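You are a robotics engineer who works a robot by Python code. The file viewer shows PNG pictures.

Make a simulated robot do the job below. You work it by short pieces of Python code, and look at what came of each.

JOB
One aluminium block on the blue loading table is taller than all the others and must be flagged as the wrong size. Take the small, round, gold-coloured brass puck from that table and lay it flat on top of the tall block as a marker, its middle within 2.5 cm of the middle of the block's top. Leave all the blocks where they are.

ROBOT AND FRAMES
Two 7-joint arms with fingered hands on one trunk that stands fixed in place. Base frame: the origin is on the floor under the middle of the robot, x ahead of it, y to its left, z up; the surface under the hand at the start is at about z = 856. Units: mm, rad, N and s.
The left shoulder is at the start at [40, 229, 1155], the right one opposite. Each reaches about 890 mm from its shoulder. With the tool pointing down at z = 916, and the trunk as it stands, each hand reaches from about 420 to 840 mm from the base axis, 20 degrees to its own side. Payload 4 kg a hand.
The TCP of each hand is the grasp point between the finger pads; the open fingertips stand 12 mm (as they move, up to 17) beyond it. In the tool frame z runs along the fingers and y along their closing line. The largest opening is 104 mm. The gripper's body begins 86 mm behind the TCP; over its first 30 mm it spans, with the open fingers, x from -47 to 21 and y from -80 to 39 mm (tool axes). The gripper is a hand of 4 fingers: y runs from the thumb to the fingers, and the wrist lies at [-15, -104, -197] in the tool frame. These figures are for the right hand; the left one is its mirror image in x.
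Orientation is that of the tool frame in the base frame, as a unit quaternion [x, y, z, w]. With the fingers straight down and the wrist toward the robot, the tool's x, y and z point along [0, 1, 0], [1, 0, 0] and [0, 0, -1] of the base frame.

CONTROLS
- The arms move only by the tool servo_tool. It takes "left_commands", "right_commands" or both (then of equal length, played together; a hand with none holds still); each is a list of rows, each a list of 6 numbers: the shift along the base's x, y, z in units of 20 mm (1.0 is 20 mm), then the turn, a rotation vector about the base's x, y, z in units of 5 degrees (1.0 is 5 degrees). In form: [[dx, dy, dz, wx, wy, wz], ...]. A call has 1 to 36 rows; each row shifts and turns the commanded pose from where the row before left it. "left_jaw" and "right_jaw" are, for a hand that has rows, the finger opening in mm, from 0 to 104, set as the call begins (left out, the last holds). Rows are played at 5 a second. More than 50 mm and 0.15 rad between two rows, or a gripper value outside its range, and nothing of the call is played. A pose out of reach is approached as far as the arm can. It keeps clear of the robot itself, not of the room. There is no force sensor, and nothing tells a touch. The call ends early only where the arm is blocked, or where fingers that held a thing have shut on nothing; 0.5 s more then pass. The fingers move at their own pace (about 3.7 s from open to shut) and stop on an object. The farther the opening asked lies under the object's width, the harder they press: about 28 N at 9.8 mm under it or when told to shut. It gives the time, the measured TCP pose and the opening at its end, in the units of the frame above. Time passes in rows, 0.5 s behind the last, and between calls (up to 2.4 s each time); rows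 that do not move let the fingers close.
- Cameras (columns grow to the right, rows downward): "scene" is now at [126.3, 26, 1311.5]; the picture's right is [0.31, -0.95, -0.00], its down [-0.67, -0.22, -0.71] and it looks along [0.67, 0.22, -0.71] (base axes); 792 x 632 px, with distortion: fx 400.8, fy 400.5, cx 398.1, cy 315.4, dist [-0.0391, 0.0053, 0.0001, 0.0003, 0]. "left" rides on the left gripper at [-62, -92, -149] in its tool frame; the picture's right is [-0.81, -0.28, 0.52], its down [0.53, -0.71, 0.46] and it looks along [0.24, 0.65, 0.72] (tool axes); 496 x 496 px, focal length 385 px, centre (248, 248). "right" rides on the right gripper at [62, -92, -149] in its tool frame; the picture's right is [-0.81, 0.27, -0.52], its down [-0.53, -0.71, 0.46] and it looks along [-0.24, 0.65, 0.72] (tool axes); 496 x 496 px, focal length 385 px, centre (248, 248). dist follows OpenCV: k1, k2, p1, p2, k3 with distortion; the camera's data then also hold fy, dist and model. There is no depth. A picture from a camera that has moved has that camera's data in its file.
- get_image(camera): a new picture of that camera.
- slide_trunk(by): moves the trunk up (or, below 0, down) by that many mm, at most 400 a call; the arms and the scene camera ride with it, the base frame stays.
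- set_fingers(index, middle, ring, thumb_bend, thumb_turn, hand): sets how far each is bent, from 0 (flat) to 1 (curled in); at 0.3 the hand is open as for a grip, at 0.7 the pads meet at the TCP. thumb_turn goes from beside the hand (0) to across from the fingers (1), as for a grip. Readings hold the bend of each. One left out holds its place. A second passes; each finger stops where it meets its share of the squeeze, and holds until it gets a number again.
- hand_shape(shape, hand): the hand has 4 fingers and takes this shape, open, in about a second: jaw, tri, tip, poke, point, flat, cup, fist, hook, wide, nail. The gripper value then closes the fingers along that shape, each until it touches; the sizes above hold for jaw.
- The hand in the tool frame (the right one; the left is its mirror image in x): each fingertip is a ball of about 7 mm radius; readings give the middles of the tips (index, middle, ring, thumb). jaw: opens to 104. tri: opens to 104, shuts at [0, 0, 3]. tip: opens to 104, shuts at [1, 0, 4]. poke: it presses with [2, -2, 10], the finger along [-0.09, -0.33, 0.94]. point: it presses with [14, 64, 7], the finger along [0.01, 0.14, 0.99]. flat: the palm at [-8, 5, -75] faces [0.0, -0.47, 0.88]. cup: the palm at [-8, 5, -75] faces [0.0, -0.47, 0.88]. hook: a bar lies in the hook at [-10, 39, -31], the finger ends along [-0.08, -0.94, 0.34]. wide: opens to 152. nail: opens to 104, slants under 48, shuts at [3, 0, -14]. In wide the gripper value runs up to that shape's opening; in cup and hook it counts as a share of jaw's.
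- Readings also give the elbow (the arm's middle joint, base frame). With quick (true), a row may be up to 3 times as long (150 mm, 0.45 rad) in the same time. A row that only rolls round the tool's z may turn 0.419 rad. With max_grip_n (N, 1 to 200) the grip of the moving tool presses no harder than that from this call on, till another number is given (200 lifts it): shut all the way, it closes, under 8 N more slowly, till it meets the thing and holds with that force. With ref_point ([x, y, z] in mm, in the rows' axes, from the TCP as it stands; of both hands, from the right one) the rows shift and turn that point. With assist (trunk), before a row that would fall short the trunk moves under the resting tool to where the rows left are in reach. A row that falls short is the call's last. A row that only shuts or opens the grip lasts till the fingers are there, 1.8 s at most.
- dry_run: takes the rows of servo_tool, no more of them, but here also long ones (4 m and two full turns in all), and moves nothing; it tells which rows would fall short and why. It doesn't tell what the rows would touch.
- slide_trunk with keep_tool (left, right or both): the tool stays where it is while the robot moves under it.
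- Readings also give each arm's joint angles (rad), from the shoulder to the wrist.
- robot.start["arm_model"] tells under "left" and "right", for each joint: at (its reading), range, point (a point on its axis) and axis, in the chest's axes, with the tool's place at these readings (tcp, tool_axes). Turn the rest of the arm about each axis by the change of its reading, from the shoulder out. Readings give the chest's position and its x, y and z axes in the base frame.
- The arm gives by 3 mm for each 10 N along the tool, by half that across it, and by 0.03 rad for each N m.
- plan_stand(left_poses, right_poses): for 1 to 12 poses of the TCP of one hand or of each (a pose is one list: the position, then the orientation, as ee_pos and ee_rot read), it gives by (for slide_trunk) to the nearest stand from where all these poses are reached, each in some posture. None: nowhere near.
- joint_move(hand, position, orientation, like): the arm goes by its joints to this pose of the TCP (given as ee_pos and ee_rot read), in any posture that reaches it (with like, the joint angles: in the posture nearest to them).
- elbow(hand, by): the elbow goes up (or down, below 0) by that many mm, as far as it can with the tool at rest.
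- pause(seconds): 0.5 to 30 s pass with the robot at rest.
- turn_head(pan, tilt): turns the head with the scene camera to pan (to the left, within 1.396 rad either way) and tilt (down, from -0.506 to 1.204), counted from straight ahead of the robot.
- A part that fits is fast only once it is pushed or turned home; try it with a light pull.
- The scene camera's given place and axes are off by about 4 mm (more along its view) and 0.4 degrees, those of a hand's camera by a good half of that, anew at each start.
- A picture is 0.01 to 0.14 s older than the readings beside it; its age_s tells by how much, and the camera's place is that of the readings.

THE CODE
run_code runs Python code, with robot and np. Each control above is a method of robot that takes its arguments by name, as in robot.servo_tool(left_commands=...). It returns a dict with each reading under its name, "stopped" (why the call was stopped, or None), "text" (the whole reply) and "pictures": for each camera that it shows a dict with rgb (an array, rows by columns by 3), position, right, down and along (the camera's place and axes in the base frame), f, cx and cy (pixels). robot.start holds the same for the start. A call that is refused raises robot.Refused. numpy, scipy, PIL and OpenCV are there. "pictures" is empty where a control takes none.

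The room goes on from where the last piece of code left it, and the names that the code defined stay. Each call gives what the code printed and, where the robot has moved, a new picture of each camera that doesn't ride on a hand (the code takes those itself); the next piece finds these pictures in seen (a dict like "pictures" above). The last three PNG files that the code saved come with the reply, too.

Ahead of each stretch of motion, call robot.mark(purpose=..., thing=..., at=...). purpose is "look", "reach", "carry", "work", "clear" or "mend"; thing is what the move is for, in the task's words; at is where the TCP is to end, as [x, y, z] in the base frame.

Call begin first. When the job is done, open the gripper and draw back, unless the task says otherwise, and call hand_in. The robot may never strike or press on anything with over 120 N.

Request:
begin()

```text
The code runs in /workdir/runs/start0.
time: 0.0
left_ee_pos: [469.8, 295.9, 1168.8]
left_ee_rot: [0.706, 0.708, -0.001, -0.001]
left_grip_width: 103.8
left_shape: jaw
left_bend: [0.3, 0.3, 0.3, 0.3, 0.97]
left_fingertips: [[-5.8, 58.5, 2.7], [10.8, 59.2, 3.7], [28.4, 59.4, -1.0], [0.2, -59.6, 2.0]]
left_joint angles: [1.602, 1.105, -0.867, 2.091, 1.396, -1.813, 0.867]
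left_elbow: [216.4, 528.7, 1181.6]
right_ee_pos: [484.6, -45.1, 1146.1]
right_ee_rot: [0.707, 0.707, 0.0, 0.0]
right_grip_width: 103.6
right_shape: jaw
right_bend: [0.3, 0.3, 0.3, 0.3, 0.97]
right_fingertips: [[5.8, 58.0, 2.8], [-10.8, 59.0, 4.9], [-27.7, 58.1, -0.4], [0.1, -59.1, 2.1]]
right_joint angles: [1.922, 0.494, -1.356, 1.991, -1.796, 1.738, -1.695]
right_elbow: [337.6, -367.1, 1270.8]
trunk travel left (down, up): [-361.0, 146.0]
chest position: [16.6, 0.1, 1154.1]
chest axes: [[0.9999, -0.0001, -0.0136], [0.0001, 1.0, 0.0], [0.0136, 0.0, 0.9999]]
head pan, tilt: [0.319, 0.775]
at 0 s; pictures: scene
```

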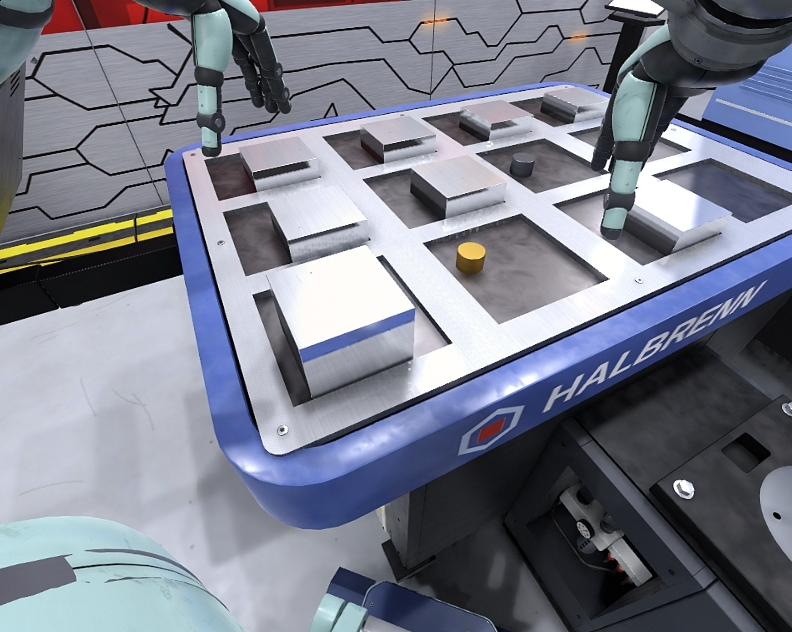

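```python
from PIL import Image
import cv2, json
print(robot.start.keys())
print(robot.start['text'] if 'text' in robot.start else '')
P={}
for c in ['scene','left','right']:
    r=robot.get_image(camera=c)
    p=r['pictures'][c]; P[c]=p
    print(c,{k:v for k,v in p.items() if k!='rgb'})
    im=Image.fromarray(np.array(p['rgb']).astype(np.uint8))
    im.resize((im.width*2,im.height*2),Image.LANCZOS).save(f'{c}0.png')
print(robot.start['arm_model'])
```

```text
dict_keys(['stopped', 'text', 'time', 'left_ee_pos', 'left_ee_rot', 'left_grip_width', 'left_shape', 'left_bend', 'left_fingertips', 'left_joint angles', 'left_elbow', 'right_ee_pos', 'right_ee_rot', 'right_grip_width', 'right_shape', 'right_bend', 'right_fingertips', 'right_joint angles', 'right_elbow', 'trunk travel left (down, up)', 'chest position', 'chest axes', 'head pan, tilt', 'pictures', 'arm_model'])
time: 0.0
left_ee_pos: [469.8, 295.9, 1168.8]
left_ee_rot: [0.706, 0.708, -0.001, -0.001]
left_grip_width: 103.8
left_shape: jaw
left_bend: [0.3, 0.3, 0.3, 0.3, 0.97]
left_fingertips: [[-5.8, 58.5, 2.7], [10.8, 59.2, 3.7], [28.4, 59.4, -1.0], [0.2, -59.6, 2.0]]
left_joint angles: [1.602, 1.105, -0.867, 2.091, 1.396, -1.813, 0.867]
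left_elbow: [216.4, 528.7, 1181.6]
right_ee_pos: [484.6, -45.1, 1146.1]
right_ee_rot: [0.707, 0.707, 0.0, 0.0]
right_grip_width: 103.6
right_shape: jaw
right_bend: [0.3, 0.3, 0.3, 0.3, 0.97]
right_fingertips: [[5.8, 58.0, 2.8], [-10.8, 59.0, 4.9], [-27.7, 58.1, -0.4], [0.1, -59.1, 2.1]]
right_joint angles: [1.922, 0.494, -1.356, 1.991, -1.796, 1.738, -1.695]
right_elbow: [337.6, -367.1, 1270.8]
trunk travel left (down, up): [-361.0, 146.0]
chest position: [16.6, 0.1, 1154.1]
chest axes: [[0.9999, -0.0001, -0.0136], [0.0001, 1.0, 0.0], [0.0136, 0.0, 0.9999]]
head pan, tilt: [0.319, 0.775]
scene {'position': array([ 126.3,   26. , 1311.5]), 'right': array([ 0.3144, -0.9493, -0.0042]), 'down': array([-0.6737, -0.22  , -0.7055]), 'along': array([ 0.6688,  0.2247, -0.7087]), 'f': 400.8, 'cx': 398.1, 'cy': 315.4, 'fy': 400.5, 'dist': array([-0.0391,  0.0053,  0.0001,  0.0003,  0.    ]), 'model': 'radial', 'age_s': 0.131}
left {'position': array([ 378. ,  233.9, 1317.7]), 'right': array([-0.2765, -0.8101, -0.5171]), 'down': array([-0.7143,  0.5331, -0.4534]), 'along': array([ 0.643 ,  0.2439, -0.7261]), 'f': 385.0, 'cx': 248.0, 'cy': 248.0, 'age_s': 0.119}
right {'position': array([ 392.3,   17.7, 1294. ]), 'right': array([ 0.2748, -0.8107,  0.517 ]), 'down': array([-0.7133, -0.5325, -0.4557]), 'along': array([ 0.6447, -0.2435, -0.7246]), 'f': 385.0, 'cx': 248.0, 'cy': 248.0, 'age_s': 0.12}
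{'left': {'at': [1.60221, 1.10392, -0.8676, 2.09021, 1.39609, -1.81357, 0.86813], 'range': [[-1.15192, 2.96706], [-0.40143, 2.56563], [-2.56563, 2.56563], [0.03491, 2.51327], [-2.86234, 2.86234], [-2.00713, 2.00713], [-3.00197, 3.00197]], 'point': [[24.3, 157.9, 0.7], [24.3, 228.9, 0.7], [70.8, 321.2, 2.8], [199.1, 526.1, 28.2], [255.3, 469.6, 97.3], [328.8, 310.6, 221.1], [363.0, 310.7, 178.1]], 'axis': [[0.0, -1.0, 0.0], [-0.0449, 0.0, 0.999], [-0.4496, -0.893, -0.0202], [0.6111, -0.291, -0.7361], [-0.3423, 0.7413, -0.5773], [-0.5966, -0.6461, -0.476], [-0.6223, -0.0021, 0.7828]], 'slides': [False, False, False, False, False, False, False], 'tcp': [438.3, 296.1, 26.6], 'tool_axes': [[-0.0011, 1.0, 0.0017], [0.9997, 0.0011, 0.0259], [0.0259, 0.0017, -0.9997]]}, 'right': {'at': [1.92143, 0.49463, -1.35612, 1.99072, -1.79559, 1.73887, -1.69384], 'range': [[-1.15192, 2.96706], [-0.40143, 2.56563], [-2.56563, 2.56563], [0.03491, 2.51327], [-2.86234, 2.86234], [-2.00713, 2.00713], [-3.00197, 3.00197]], 'point': [[24.3, -157.9, 0.7], [24.3, -228.9, 0.7], [109.3, -278.0, 33.1], [318.6, -366.3, 119.8], [344.9, -270.0, 153.7], [343.0, -60.0, 197.6], [377.3, -60.1, 154.7]], 'axis': [[0.0, -1.0, 0.0], [0.3562, 0.0, -0.9344], [0.8224, -0.4747, 0.3135], [-0.4426, -0.1875, 0.8769], [-0.0089, 0.9788, 0.2048], [-0.7755, 0.1226, -0.6193], [0.6239, -0.0016, -0.7815]], 'slides': [False, False, False, False, False, False, False], 'tcp': [453.0, -45.4, 3.4], 'tool_axes': [[0.0008, 1.0, -0.0014], [0.9996, -0.0008, 0.0279], [0.0279, -0.0014, -0.9996]]}}
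at 0 s; pictures: scene0.png, left0.png, right0.png
```

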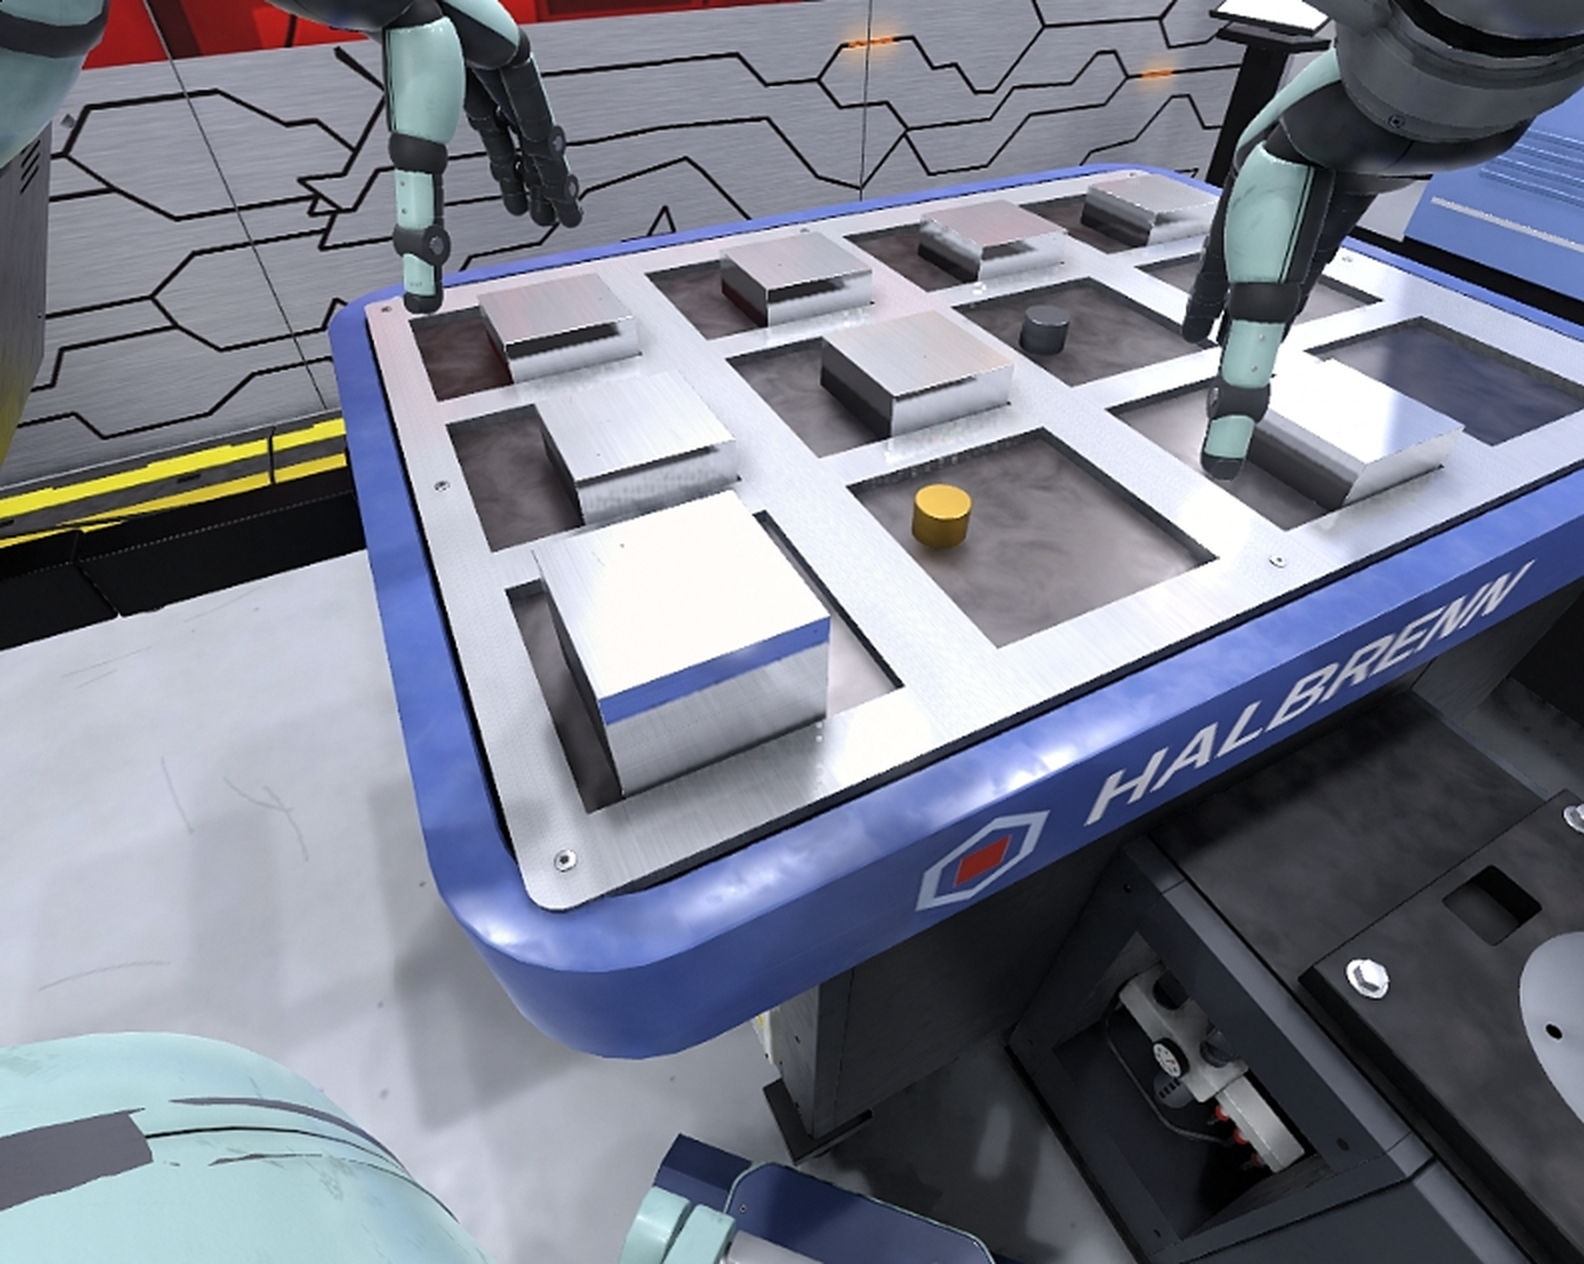

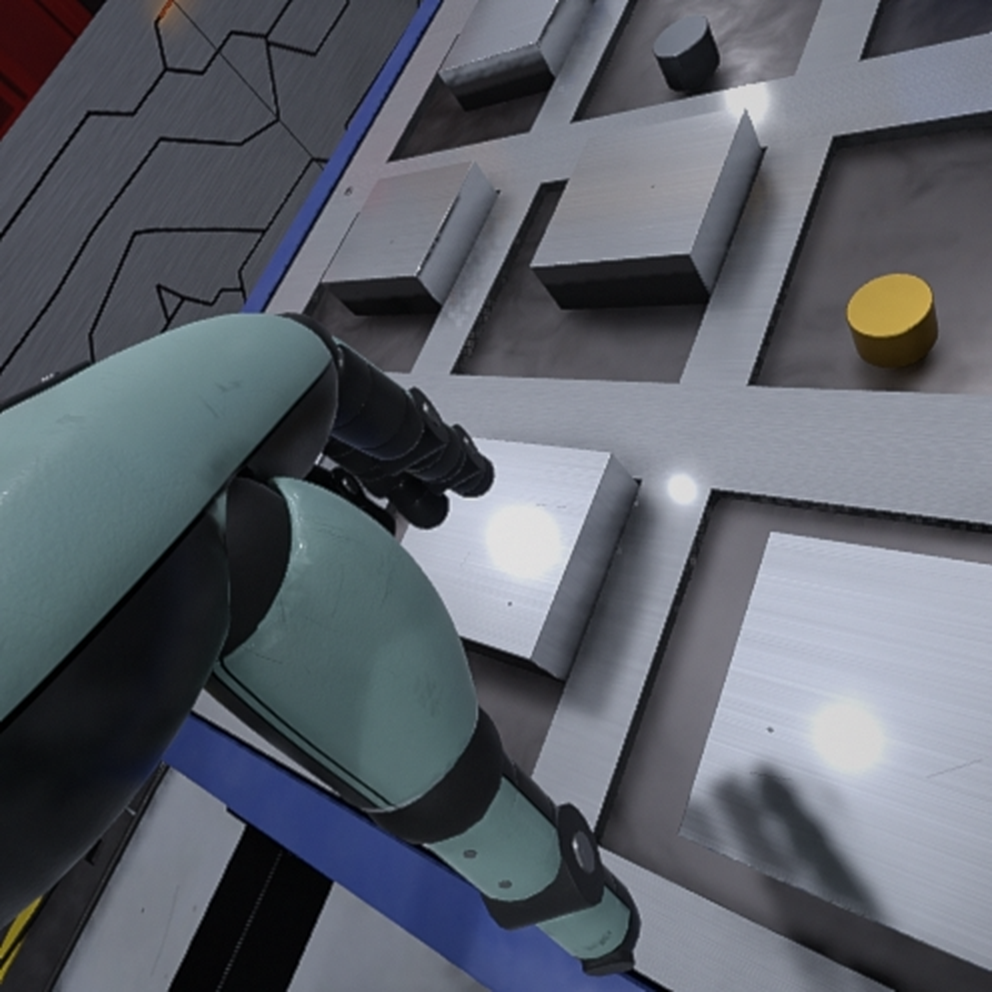

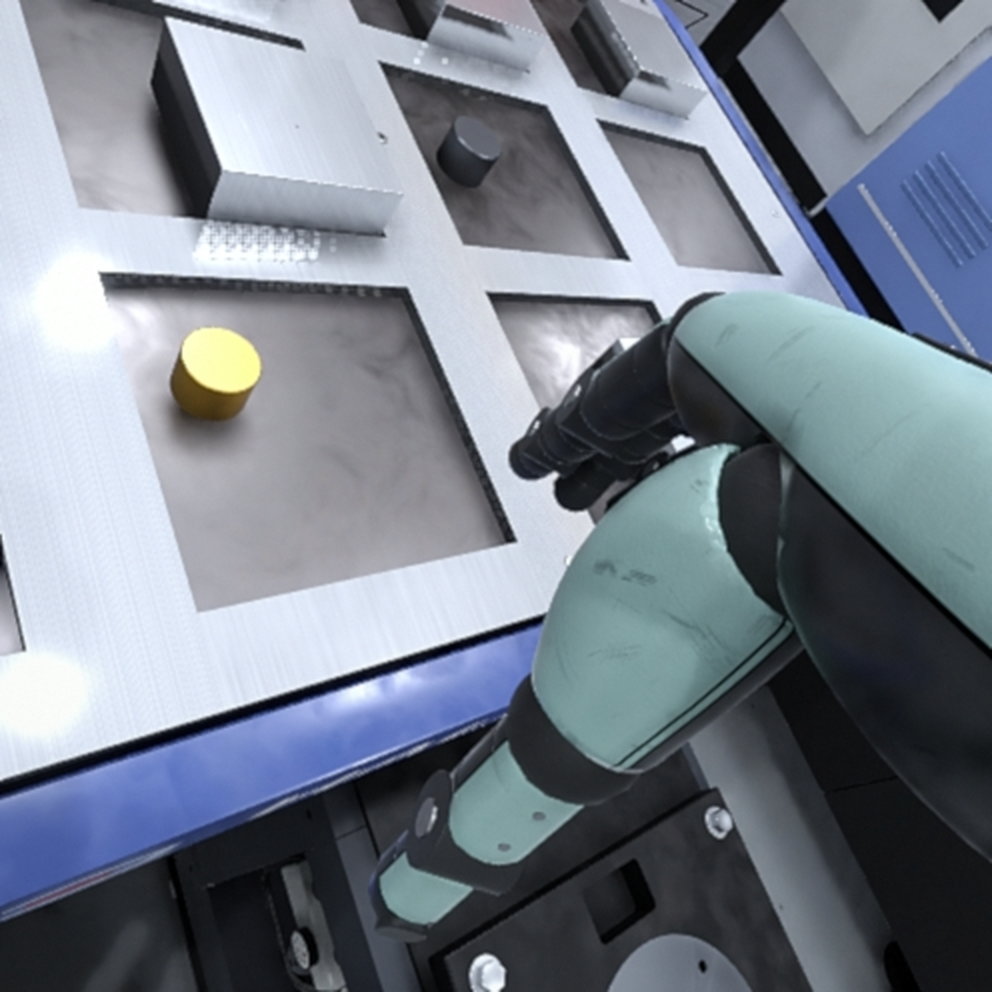

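```python
def ray(p,u,v):
    if 'dist' in p and p.get('dist') is not None:
        K=np.array([[p['f'],0,p['cx']],[0,p.get('fy',p['f']),p['cy']],[0,0,1]])
        x,y=cv2.undistortPoints(np.array([[[u,v]]],float),K,np.array(p['dist'],float))[0,0]
    else:
        x,y=(u-p['cx'])/p['f'],(v-p['cy'])/p['f']
    d=x*np.array(p['right'])+y*np.array(p['down'])+np.array(p['along'])
    return np.array(p['position'],float),d/np.linalg.norm(d)
def tri(*obs):
    A=np.zeros((3,3));b=np.zeros(3);R=[]
    for p,u,v in obs:
        o,d=ray(p,u,v);M=np.eye(3)-np.outer(d,d);A+=M;b+=M@o;R.append((o,M))
    X=np.linalg.solve(A,b)
    return X.round(1),[round(float(np.linalg.norm(M@(X-o))),1) for o,M in R]
def onz(p,u,v,z):
    o,d=ray(p,u,v);return (o+d*(z-o[2])/d[2]).round(1)
def proj(p,X):
    X=np.atleast_2d(np.array(X,float))-p['position']
    x=X@p['right']/(X@p['along']);y=X@p['down']/(X@p['along'])
    if p.get('dist') is not None:
        k1,k2,p1,p2,k3=p['dist'];r2=x*x+y*y;s=1+k1*r2+k2*r2**2+k3*r2**3
        x,y=x*s+2*p1*x*y+p2*(r2+2*x*x),y*s+p1*(r2+2*y*y)+2*p2*x*y
    return np.c_[p['f']*x+p['cx'],p.get('fy',p['f'])*y+p['cy']]
S,L,Rr=P['scene'],P['left'],P['right']
h=lambda p,u,v:(p,(u-0.5)/2,(v-0.5)/2)
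print('puck top',tri(h(S,942,501),h(L,890,305),h(Rr,220,358)))
print('puck top LR',tri(h(L,890,305),h(Rr,220,358)))
print('grey top',tri(h(S,1046,315),h(L,681,36),h(Rr,477,136)))
print('pocket far-left',tri(h(S,847,486),h(L,749,385),h(Rr,99,272)))
print('pocket far-right',tri(h(S,1044,427),h(L,833,137),h(Rr,409,287)))
print('pocket near-right',tri(h(S,1219,558),h(Rr,517,542)))
print('pocket near-left',tri(h(S,999,648),h(Rr,197,611)))
print('tall far-right',tri(h(S,731,490),h(L,771,532)))
print('tall far-left',tri(h(S,532,550),h(L,679,833)))
print('mid block NL',tri(h(S,893,398),h(L,691,254),h(Rr,222,171)))
print('mid block NR',tri(h(S,1013,362),h(L,746,110),h(Rr,402,194)))
print('mid block FL',tri(h(S,821,338),h(L,530,266),h(Rr,165,17)))
print('left mid block NL',tri(h(S,576,483),h(L,531,658)))
print('left mid block NR',tri(h(S,735,440),h(L,610,453)))
print('far2 NL',tri(h(S,767,290),h(L,416,277)))
print('far3 NL',tri(h(S,980,249),h(L,537,42),h(Rr,446,3)))
print('far4 NL',tri(h(S,1151,213),h(Rr,640,68)))
def crop(p,box,s,name):
    im=Image.fromarray(np.array(p['rgb']).astype(np.uint8)).crop(box)
    im.resize((im.width*s,im.height*s),Image.BICUBIC).save(name)
crop(S,(240,220,520,420),5,'c1.png')
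crop(S,(520,70,792,290),5,'c2.png')
```

```text
puck top (array([710.6,  87. , 895.7]), [0.6, 4.7, 4.7])
puck top LR (array([711.5,  86.6, 894.5]), [4.7, 4.7])
grey top (array([1103.9,   38.9,  905.4]), [1.6, 5.6, 4.4])
pocket far-left (array([734.8, 179.7, 874.2]), [1.3, 5.1, 4.1])
pocket far-right (array([899.9,  15. , 874. ]), [1.6, 6.1, 4.5])
pocket near-right (array([ 745.4, -153.7,  866.8]), [0.3, 0.3])
pocket near-left (array([578.6,  14.1, 865.2]), [0.4, 0.4])
tall far-right (array([569. , 225.5, 971.5]), [1.1, 1.1])
tall far-left (array([466.3, 328.2, 970.2]), [0.3, 0.3])
mid block NL (array([831.7, 160.8, 918. ]), [1.8, 4.6, 4.3])
mid block NR (array([929.8,  59.6, 922.7]), [3.3, 6.9, 4.1])
mid block FL (array([936.6, 266.1, 917.7]), [2.2, 4.3, 4.2])
left mid block NL (array([603.5, 383.1, 922.3]), [0.5, 0.5])
left mid block NR (array([708.1, 280.9, 920.6]), [1.8, 1.8])
far2 NL (array([1004.3,  357.8,  932.4]), [3.3, 3.3])
far3 NL (array([1243.4,  140. ,  923.3]), [3.1, 5.4, 5.4])
far4 NL (array([1416.7,  -71.3,  941.9]), [3.2, 3.2])
at 0 s; pictures: c1.png, c2.png
```

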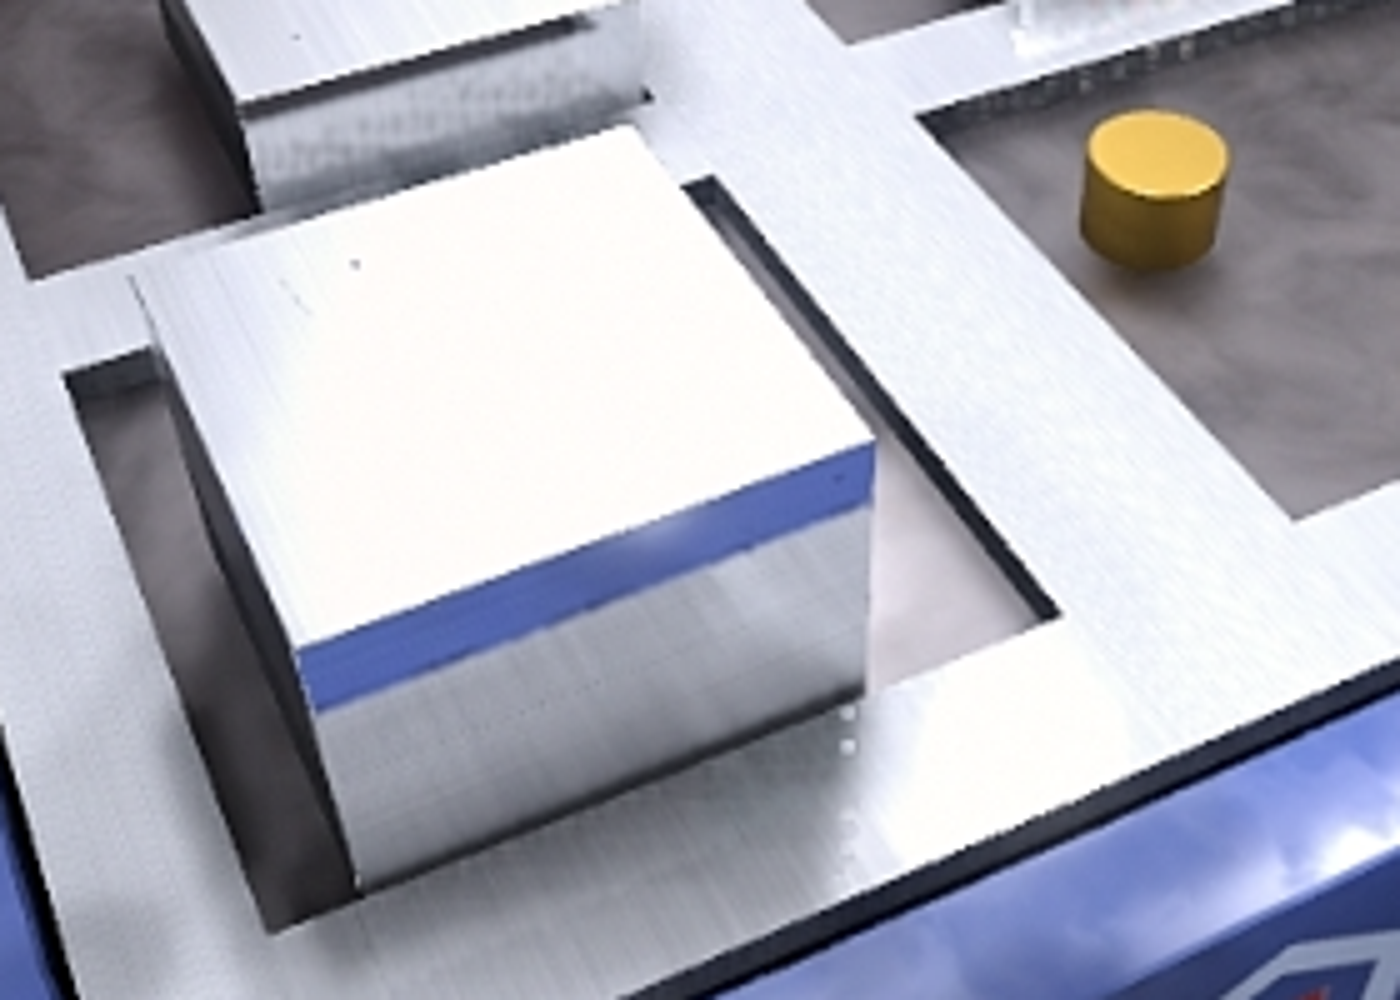

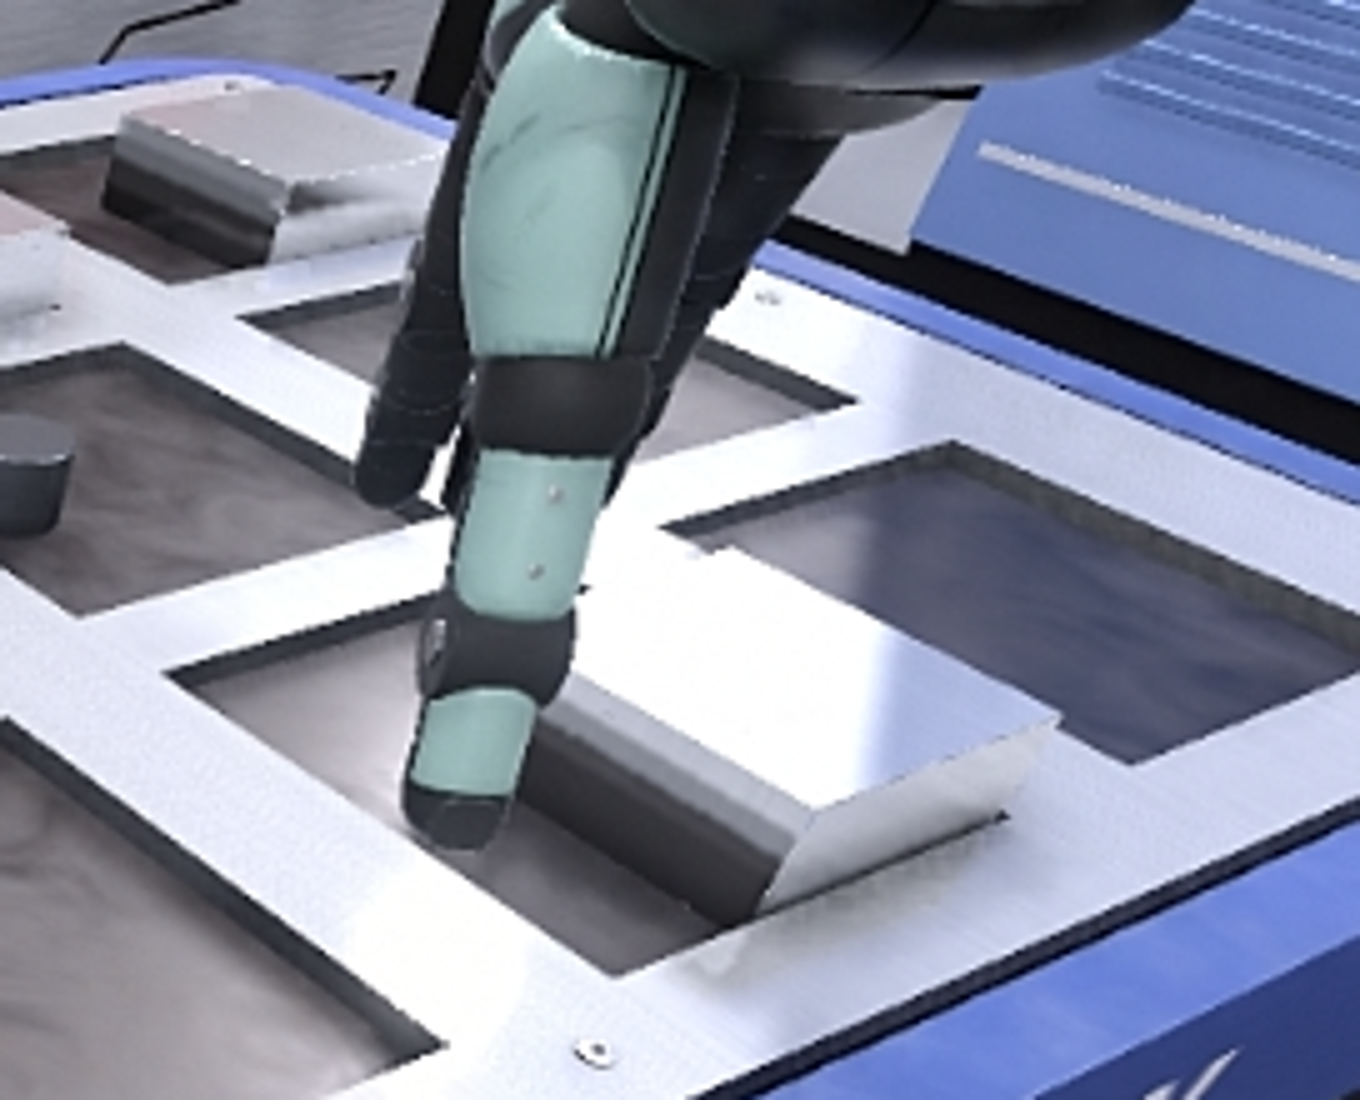

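```python
from scipy.optimize import least_squares
from scipy.spatial.transform import Rotation as Rot
def adj(p,d):
    q=dict(p);Rm=Rot.from_rotvec(d[3:]).as_matrix()
    q['position']=p['position']+d[:3]
    for k in['right','down','along']:q[k]=Rm@p[k]
    return q
cams=[S,L,Rr]
pts=[('puck',None,[(0,942,501),(1,890,305),(2,220,358)]),
('grey',None,[(0,1046,315),(1,681,36),(2,477,136)]),
('pFL',0,[(0,846,486),(1,749,385),(2,99,272)]),
('pFR',0,[(0,1043,427),(1,833,137),(2,409,287)]),
('pNR',0,[(0,1219,558),(2,517,542)]),
('pNL',0,[(0,999,648),(2,197,611)]),
('tpFR',0,[(0,765,510),(1,711,489)]),
('tpFL',0,[(0,505,589),(1,598,843)]),
('tpNR',0,[(0,904,686),(2,25,650)]),
('m2FL',0,[(0,724,358),(1,451,374)]),
('m2NL',0,[(0,820,458),(1,679,383),(2,78,208)]),
('m3FL',0,[(0,950,307),(1,571,121),(2,380,62)]),
('m3NL',0,[(0,1072,386),(1,795,75),(2,464,245)]),
('m3FR',0,[(0,1089,277),(2,546,103)]),
('n3FL',0,[(0,1105,409),(1,860,59),(2,487,293)]),
('m4NR',0,[(0,1384,300),(2,782,274)]),
('m4FL',0,[(0,1134,267),(2,596,120)]),
('tFR',1,[(0,732,490),(1,771,532)]),
('tFL',1,[(0,532,550),(1,679,833)]),
('bNL',2,[(0,893,398),(1,691,254),(2,222,171)]),
('bNR',2,[(0,1013,362),(1,746,110),(2,402,194)]),
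('bFL',2,[(0,821,338),(1,530,266),(2,165,17)]),
('b1NL',2,[(0,576,483),(1,531,658)]),
('b1NR',2,[(0,735,440),(1,610,453)]),
('f2NL',None,[(0,767,290),(1,416,277)]),
('f3NL',None,[(0,980,249),(1,537,42),(2,446,3)]),
('f4NL',None,[(0,1155,213),(2,640,68)]),
]
X0=np.array([tri(*[h(cams[c],u,v) for c,u,v in o])[0] for _,_,o in pts])
def res(x):
    cs=[adj(cams[i],x[6*i:6*i+6]) for i in range(3)];z=x[18:21];X=x[21:].reshape(-1,3);r=[]
    for i,(sp,sr) in enumerate([(4,.4),(2.2,.22),(2.2,.22)]):
        r+=list(x[6*i:6*i+3]/sp)+list(x[6*i+3:6*i+6]/np.radians(sr))
    for (n,g,o),Xi in zip(pts,X):
        for c,u,v in o:r+=list((proj(cs[c],Xi)[0]-[(u-.5)/2,(v-.5)/2])/0.5)
        if g is not None:r.append((Xi[2]-z[g])/0.3)
    return np.array(r)
sol=least_squares(res,np.r_[np.zeros(18),868,970,918,X0.ravel()],x_scale='jac')
x=sol.x;print(np.sqrt(np.mean(sol.fun**2)),x[18:21])
for i in range(3):print(x[6*i:6*i+3].round(1),np.degrees(x[6*i+3:6*i+6]).round(2))
for (n,_,_),Xi in zip(pts,x[21:].reshape(-1,3)):print(n,Xi.round(1))
S2,L2,R2=[adj(cams[i],x[6*i:6*i+6]) for i in range(3)]
zt=x[19]
C=np.array([onz(S2,240+u/5-.25,220+v/5-.25,zt) for u,v in [(130,275),(630,124),(876,438),(299,650)]])
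print(C,C.mean(0),[np.linalg.norm(C[i]-C[i-1]).round(1) for i in range(4)])
# other blocks' heights: near-right block
for nm,(top,bot) in {'near3':((520+1060/5,70+716/5),(520+1000/5,70+818/5)),'far1':((636/2,314/2),(638/2,354/2))}.items():
    B=onz(S2,*bot,x[18]);zs=np.arange(870,1000);e=[np.linalg.norm(proj(S2,[B[0],B[1],z])[0]-top) for z in zs];print(nm,B,zs[np.argmin(e)])
```

```text
0.6625561544251143 [867.47857056 961.17463683 910.34218592]
[ 1.4  0.6 -1.9] [-0.25  0.16 -0.09]
[2.7 0.5 1.4] [-0.15 -0.19  0.1 ]
[-3.1 -0.6 -0.9] [-0.12  0.08  0.04]
puck [715.5  85.7 890.2]
grey [1121.9   36.6  895.8]
pFL [740.2 179.8 867.5]
pFR [908.2  13.1 867.4]
pNR [ 740.4 -154.5  867.5]
pNL [573.4  12.6 867.5]
tpFR [681.7 240.4 867.4]
tpFL [511.3 404.7 867.6]
tpNR [514.   71.6 867.4]
m2FL [944.2 385.3 867.5]
m2NL [777.2 218.2 867.5]
m3FL [1171.2  157.4  867.5]
m3NL [1004.4   -8.6  867.5]
m3FR [1338.4   -6.1  867.5]
n3FL [967.4 -47.4 867.4]
m4NR [1398.9 -398.8  867.5]
m4FL [1393.9  -68.4  867.5]
tFR [578.9 226.  961.2]
tFL [472.4 331.  961.2]
bNL [840.6 160.7 910.4]
bNR [947.4  57.5 910.4]
bFL [946.6 267.7 910.3]
b1NL [614.6 388.3 910.3]
b1NR [720.9 283.2 910.3]
f2NL [1042.   367.2  912.4]
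f3NL [1266.9  139.9  912.8]
f4NL [1472.3  -80.7  920.4]
[[472.2 330.8 961.2]
 [579.8 226.4 961.2]
 [474.4 119.  961.2]
 [367.8 223.3 961.2]] [473.55  224.875 961.2  ] [np.float64(149.9), np.float64(149.9), np.float64(150.5), np.float64(149.1)]
near3 [ 962.2 -376.5  867.5] 913
far1 [923.1 487.1 867.5] 916
at 0 s; pictures: none, as the robot has not moved
```

```python
def goldmask(p):
    a=np.array(p['rgb']).astype(np.uint8);a=cv2.resize(a,None,fx=4,fy=4,interpolation=cv2.INTER_CUBIC)
    hs=cv2.cvtColor(a,cv2.COLOR_RGB2HSV);f=a.astype(float)
    m=((hs[...,0]>12)&(hs[...,0]<36)&(hs[...,1]>95)&(hs[...,2]>25)).astype(np.uint8)
    return m
def goldcont(p,X):
    m=goldmask(p);uv=proj(p,X)[0]
    cs,_=cv2.findContours(m,cv2.RETR_EXTERNAL,cv2.CHAIN_APPROX_NONE)
    cs=[(c[:,0]+.5)/4-.5 for c in cs if len(c)>80]
    return min(cs,key=lambda c:np.linalg.norm(c.mean(0)-uv))
th=np.linspace(0,2*np.pi,90,endpoint=False)
def cyl(x,y,zt,r,hh):
    c=np.c_[x+r*np.cos(th),y+r*np.sin(th)]
    return np.r_[np.c_[c,np.full(90,zt)],np.c_[c,np.full(90,zt-hh)]]
from scipy.spatial import ConvexHull
def sil(p,par,c):
    E=ConvexHull(proj(p,cyl(*par))).equations
    return (c@E[:,:2].T+E[:,2]).max(1)
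obs=[(p,goldcont(p,[715,86,875])[::4]) for p in (S2,L2,R2)]
s=least_squares(lambda par:np.concatenate([sil(p,par,c) for p,c in obs]),[715,86,890,25,35],loss='soft_l1',f_scale=.5)
print(s.x.round(1),np.std(s.fun))
def rows_to(p0,R0,p1,R1,n,w=None):
    w=np.ones(n) if w is None else np.array(w,float);w=w/w.sum()
    dp=(np.array(p1,float)-p0)/20;dr=np.degrees((R1*R0.inv()).as_rotvec())/5
    return [list(map(float,np.r_[dp,dr]*k)) for k in w]
Rd=Rot.from_quat([2**-.5,2**-.5,0,0])
p0=np.array(robot.start['left_ee_pos']);R0=Rot.from_quat(robot.start['left_ee_rot'])
for yaw in (0,20):
    Rg=Rot.from_euler('z',yaw,degrees=True)*Rd
    rows=rows_to(p0,R0,[715,86,960],Rg,10)+rows_to([715,86,960],Rg,[715,86,880],Rg,3)+rows_to([715,86,880],Rg,[690,100,1030],Rg,4)+rows_to([690,100,1030],Rg,[474,225,1030],Rg,8)+rows_to([474,225,1030],Rg,[474,225,985],Rg,2)+rows_to([474,225,985],Rg,[474,225,1120],Rg,4)
    print(yaw,robot.dry_run(left_commands=rows)['text'])
```

```text
[718.4  85.3 890.   23.4  38.5] 3.3462575678074877
0 every row is in reach
left fingertips at the last pose, as now bent (base frame): [[531.0, 219.0, 1117.0], [532.0, 236.0, 1116.0], [533.0, 253.0, 1120.0], [414.0, 225.0, 1118.0]]
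20 every row is in reach
left fingertips at the last pose, as now bent (base frame): [[529.0, 239.0, 1117.0], [524.0, 255.0, 1116.0], [519.0, 272.0, 1120.0], [417.0, 205.0, 1118.0]]
at 0 s; pictures: scene
```

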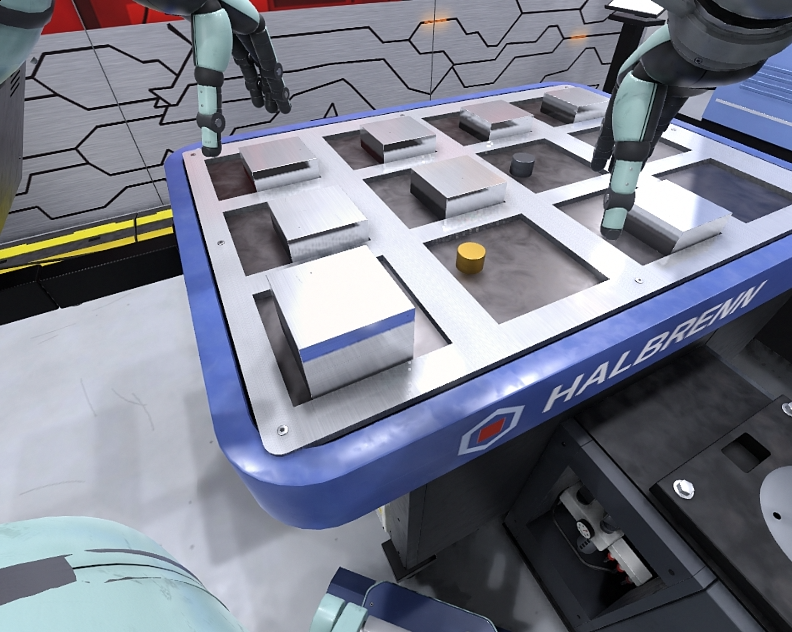

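```python
def overlay(p,par,half=36,s=7):
    uv=proj(p,[par[0],par[1],par[2]-par[4]/2])[0].round().astype(int)
    im=Image.fromarray(np.array(p['rgb']).astype(np.uint8)).crop((uv[0]-half,uv[1]-half,uv[0]+half,uv[1]+half))
    a=np.array(im.resize((2*half*s,2*half*s),Image.BICUBIC))
    for q in proj(p,cyl(*par))[::2]:
        cv2.circle(a,tuple(((q-(uv-half)+.5)*s-.5).round().astype(int).tolist()),1,(255,0,0),-1)
    return a
par=[715.5,85.7,890.2,25,35]
Image.fromarray(np.hstack([overlay(p,par) for p in (S2,L2,R2)])).save('ov.png')
```

```text
at 0 s; pictures: ov.png
```

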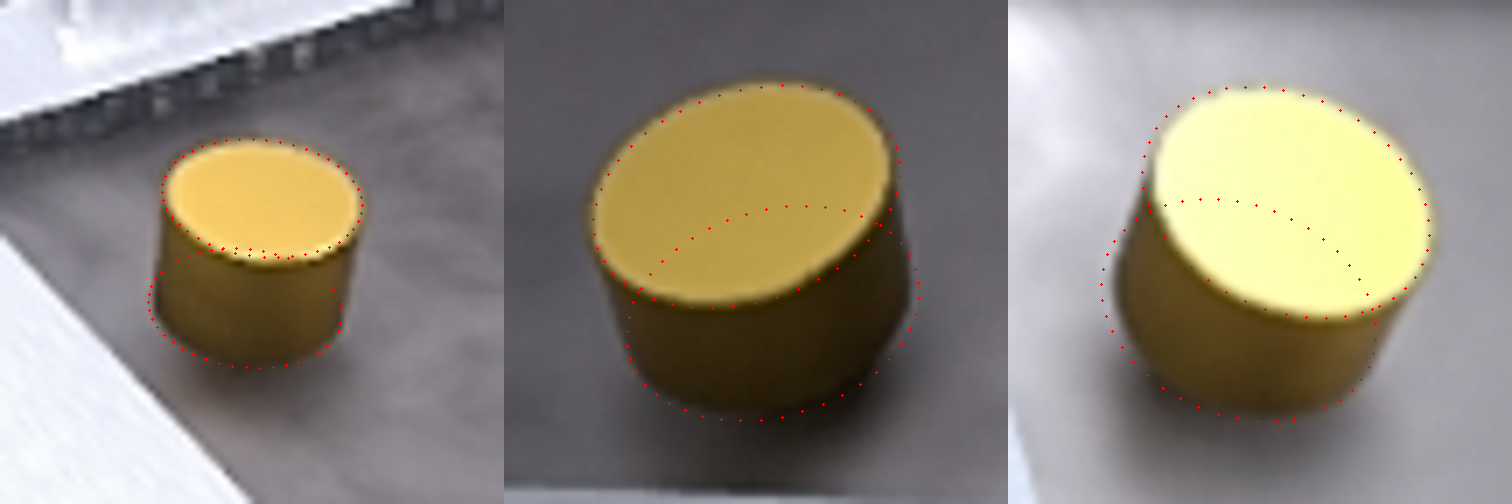

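```python
def curve_rows(ctrl,R0,R1,n):
    from math import comb
    ctrl=np.array(ctrl,float);k=len(ctrl)-1;t=np.linspace(0,1,400)
    B=sum(comb(k,i)*np.outer(t**i*(1-t)**(k-i),ctrl[i]) for i in range(k+1))
    sl=np.r_[0,np.cumsum(np.linalg.norm(np.diff(B,axis=0),axis=1))];sl/=sl[-1]
    w=np.sin(np.pi*(np.arange(n)+.5)/n)**.7;u=np.r_[0,np.cumsum(w)/w.sum()]
    Q=np.c_[[np.interp(u,sl,B[:,j]) for j in range(3)]].T
    dr=np.degrees((R1*R0.inv()).as_rotvec())/5
    return [list(map(float,np.r_[(Q[i+1]-Q[i])/20,dr*(u[i+1]-u[i])])) for i in range(n)]
Rg=Rot.from_euler('z',20,degrees=True)*Rd
robot.mark(purpose='reach',thing='brass puck',at=[715,85,880])
r=robot.hand_shape(shape='tri',hand='left');print(r['text'])
hover=np.array([715.5,85.,940])
rows=curve_rows([p0,[705,94,1020],hover],R0,Rg,14)
r=robot.servo_tool(left_commands=rows,left_jaw=80);print(r['text'])
def snap(c,name,s=2):
    p=robot.get_image(camera=c)['pictures'][c]
    im=Image.fromarray(np.array(p['rgb']).astype(np.uint8));im.resize((im.width*s,im.height*s),Image.LANCZOS).save(name);return p
L1=snap('left','l1.png');R1_=snap('right','r1.png')
Image.fromarray(overlay(L1,par,80,5)).save('ov.png')
```

```text
time: 0.9
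left_ee_pos: [469.8, 296.9, 1166.9]
left_ee_rot: [0.706, 0.708, 0.0, -0.001]
left_grip_width: 102.0
left_shape: tri
left_bend: [0.31, 0.3, 0.93, 0.3, 0.97]
left_fingertips: [[-9.0, 57.9, 3.3], [9.6, 59.6, 3.7], [25.3, -7.7, -52.1], [0.2, -59.6, 2.0]]
left_joint angles: [1.6, 1.107, -0.867, 2.093, 1.396, -1.813, 0.867]
left_elbow: [215.3, 526.8, 1179.2]
right_ee_pos: [483.0, -44.9, 1144.9]
right_ee_rot: [0.707, 0.707, 0.0, 0.0]
right_grip_width: 103.6
right_shape: jaw
right_bend: [0.3, 0.3, 0.3, 0.3, 0.97]
right_fingertips: [[5.8, 58.0, 2.8], [-10.8, 59.0, 4.9], [-27.7, 58.1, -0.4], [0.1, -59.1, 2.1]]
right_joint angles: [1.92, 0.497, -1.356, 1.993, -1.796, 1.738, -1.695]
right_elbow: [334.3, -369.5, 1266.6]
trunk travel left (down, up): [-361.0, 146.0]
chest position: [16.5, 0.1, 1154.1]
chest axes: [[0.9999, 0.0, -0.0135], [0.0, 1.0, 0.0], [0.0135, 0.0, 0.9999]]
head pan, tilt: [0.319, 0.775]
time: 4.9
left_ee_pos: [714.6, 85.4, 939.7]
left_ee_rot: [0.577, 0.817, 0.001, 0.0]
left_grip_width: 79.1
left_shape: tri
left_bend: [0.39, 0.4, 0.95, 0.4, 0.99]
left_fingertips: [[-8.8, 47.2, 3.9], [8.3, 46.7, 3.5], [25.4, -6.6, -55.5], [0.7, -47.9, 3.9]]
left_joint angles: [1.401, 0.264, -1.299, 1.201, 0.712, -1.487, 1.22]
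left_elbow: [374.4, 290.9, 1105.0]
right_ee_pos: [483.0, -44.9, 1145.0]
right_ee_rot: [0.707, 0.707, 0.0, 0.0]
right_grip_width: 103.6
right_shape: jaw
right_bend: [0.3, 0.3, 0.3, 0.3, 0.97]
right_fingertips: [[5.8, 58.0, 2.8], [-10.8, 59.0, 4.9], [-27.7, 58.1, -0.4], [0.1, -59.1, 2.1]]
right_joint angles: [1.922, 0.497, -1.356, 1.993, -1.794, 1.74, -1.695]
right_elbow: [334.3, -369.5, 1266.6]
left joints allow a turn about the tool's z of: [1.571, -0.698]
trunk travel left (down, up): [-361.0, 146.0]
chest position: [17.2, 0.6, 1153.9]
chest axes: [[0.9999, 0.0, -0.0137], [0.0, 1.0, 0.0], [0.0137, 0.0, 0.9999]]
head pan, tilt: [0.319, 0.775]
at 5 s; pictures: scene, l1.png, r1.png, ov.png
```

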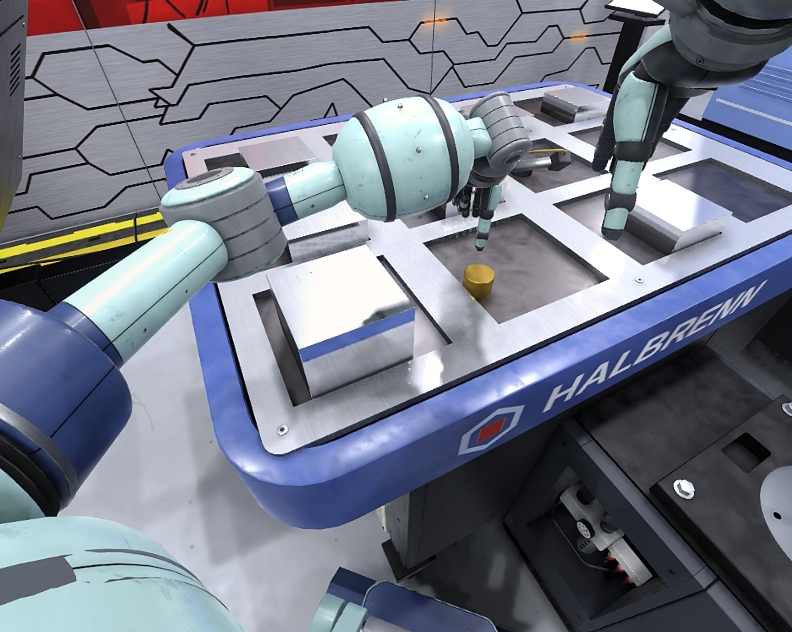

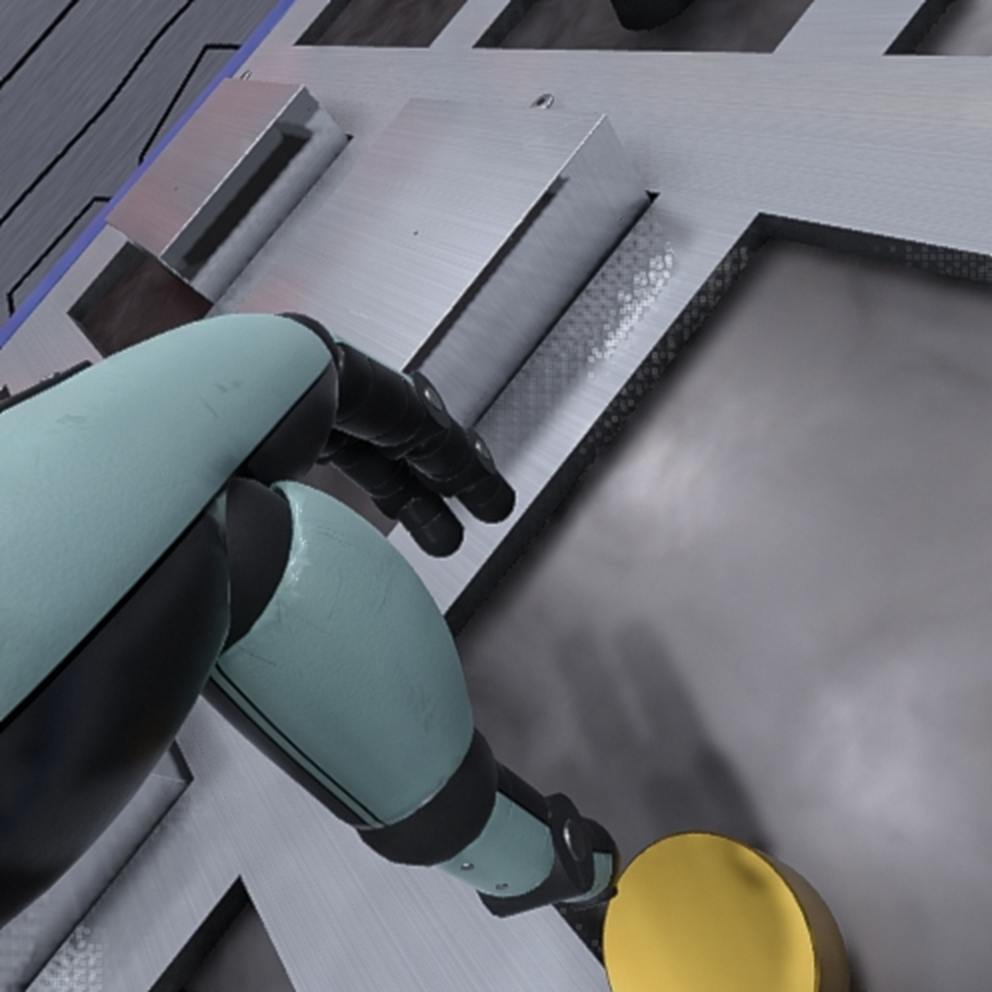

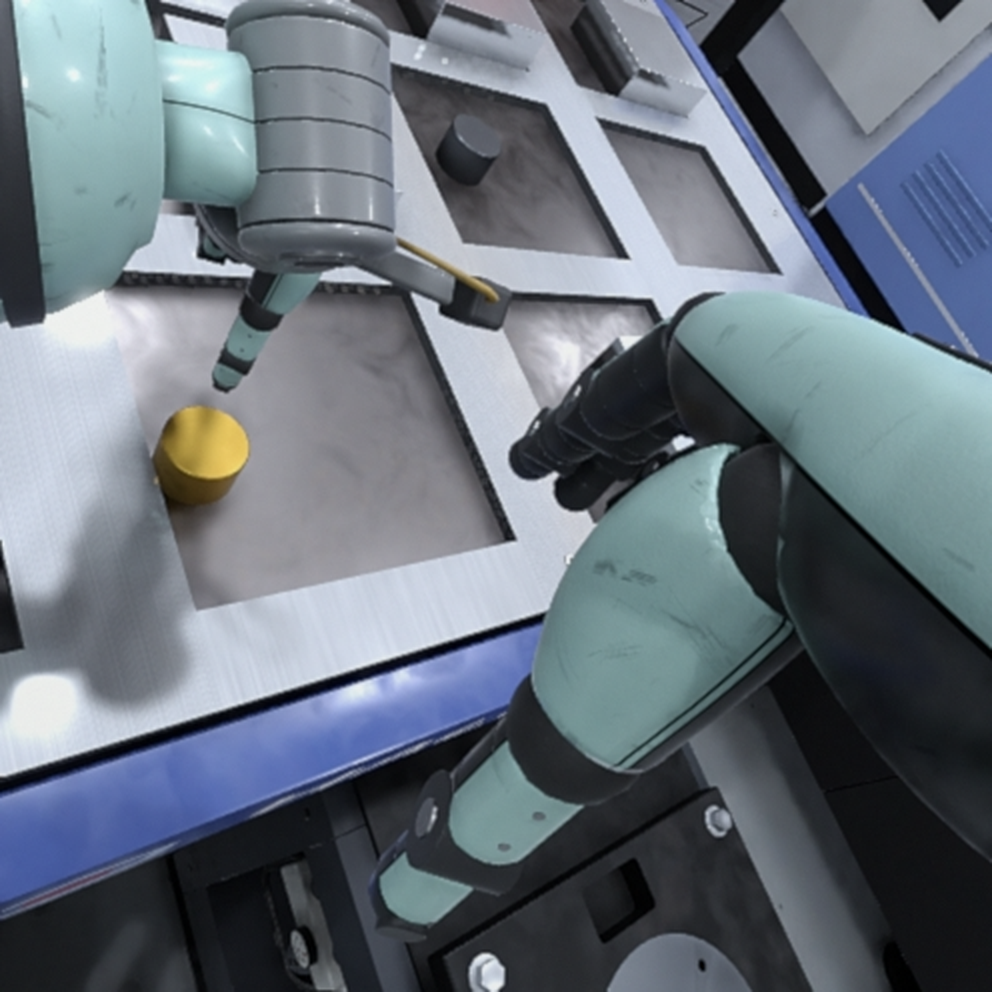

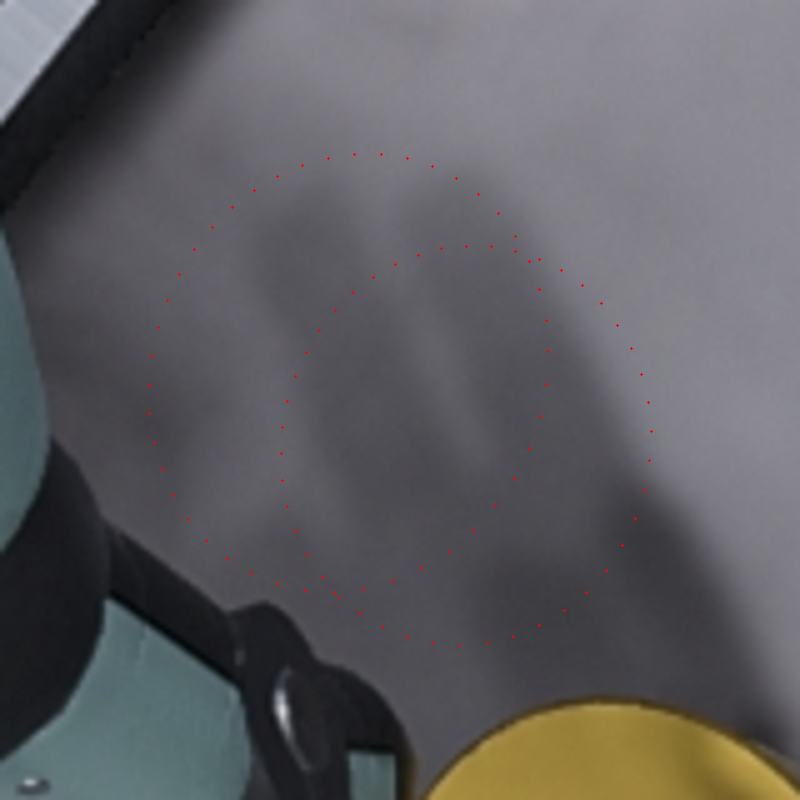

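```python
def campose_adj(p,pref,d):
    # carry the fitted mount error along in the camera's own axes
    A0=np.array([pref['right'],pref['down'],pref['along']]);A1=np.array([p['right'],p['down'],p['along']])
    return adj(p,np.r_[A1.T@A0@d[:3],A1.T@A0@d[3:]])
def look():
    return [campose_adj(robot.get_image(camera=c)['pictures'][c],cams[i],x[6*i:6*i+6]) for i,c in enumerate(['scene','left','right'])]
Sa,La,Ra=look()
print('moved between pictures:',goldcont(L1,[660,50,880]).mean(0),goldcont(La,[660,50,880]).mean(0))
X,e=tri((Sa,479,274),h(La,711,951),h(Ra,203,443));print(X,e)
print(onz(Sa,479,274,890),onz(*h(La,711,951),890),onz(*h(Ra,203,443),890))
par=[X[0],X[1],X[2],24.7,34.5]
Image.fromarray(np.hstack([overlay(Sa,par),overlay(La,par,84,3),overlay(Ra,par)])).save('ov.png')
for n,uv in {'pFR':(759,212),'tpFR':(243,875),'m3NL':(774,52),'m3FL':(472,47),'n3FL':(883,55)}.items():print(n,onz(*h(La,*uv),867.5))
print('wall dist',(X[:2]-[573.4,12.6])@np.array([1,-1])/2**.5)
```

```text
moved between pictures: [359.73050616 463.84900821] [359.36077793 463.90190199]
[655.7  60.4 887.2] [0.2, 0.5, 0.7]
[652.5  60.3 890. ] [655.9  60.  890. ] [653.4  59.5 890. ]
pFR [910.6  14.4 867.5]
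tpFR [680.4 241.9 867.5]
m3NL [1007.2   -7.8  867.5]
m3FL [1176.   161.9  867.5]
n3FL [969.5 -44.8 867.5]
wall dist 24.395183950935937
at 5 s; pictures: ov.png
```

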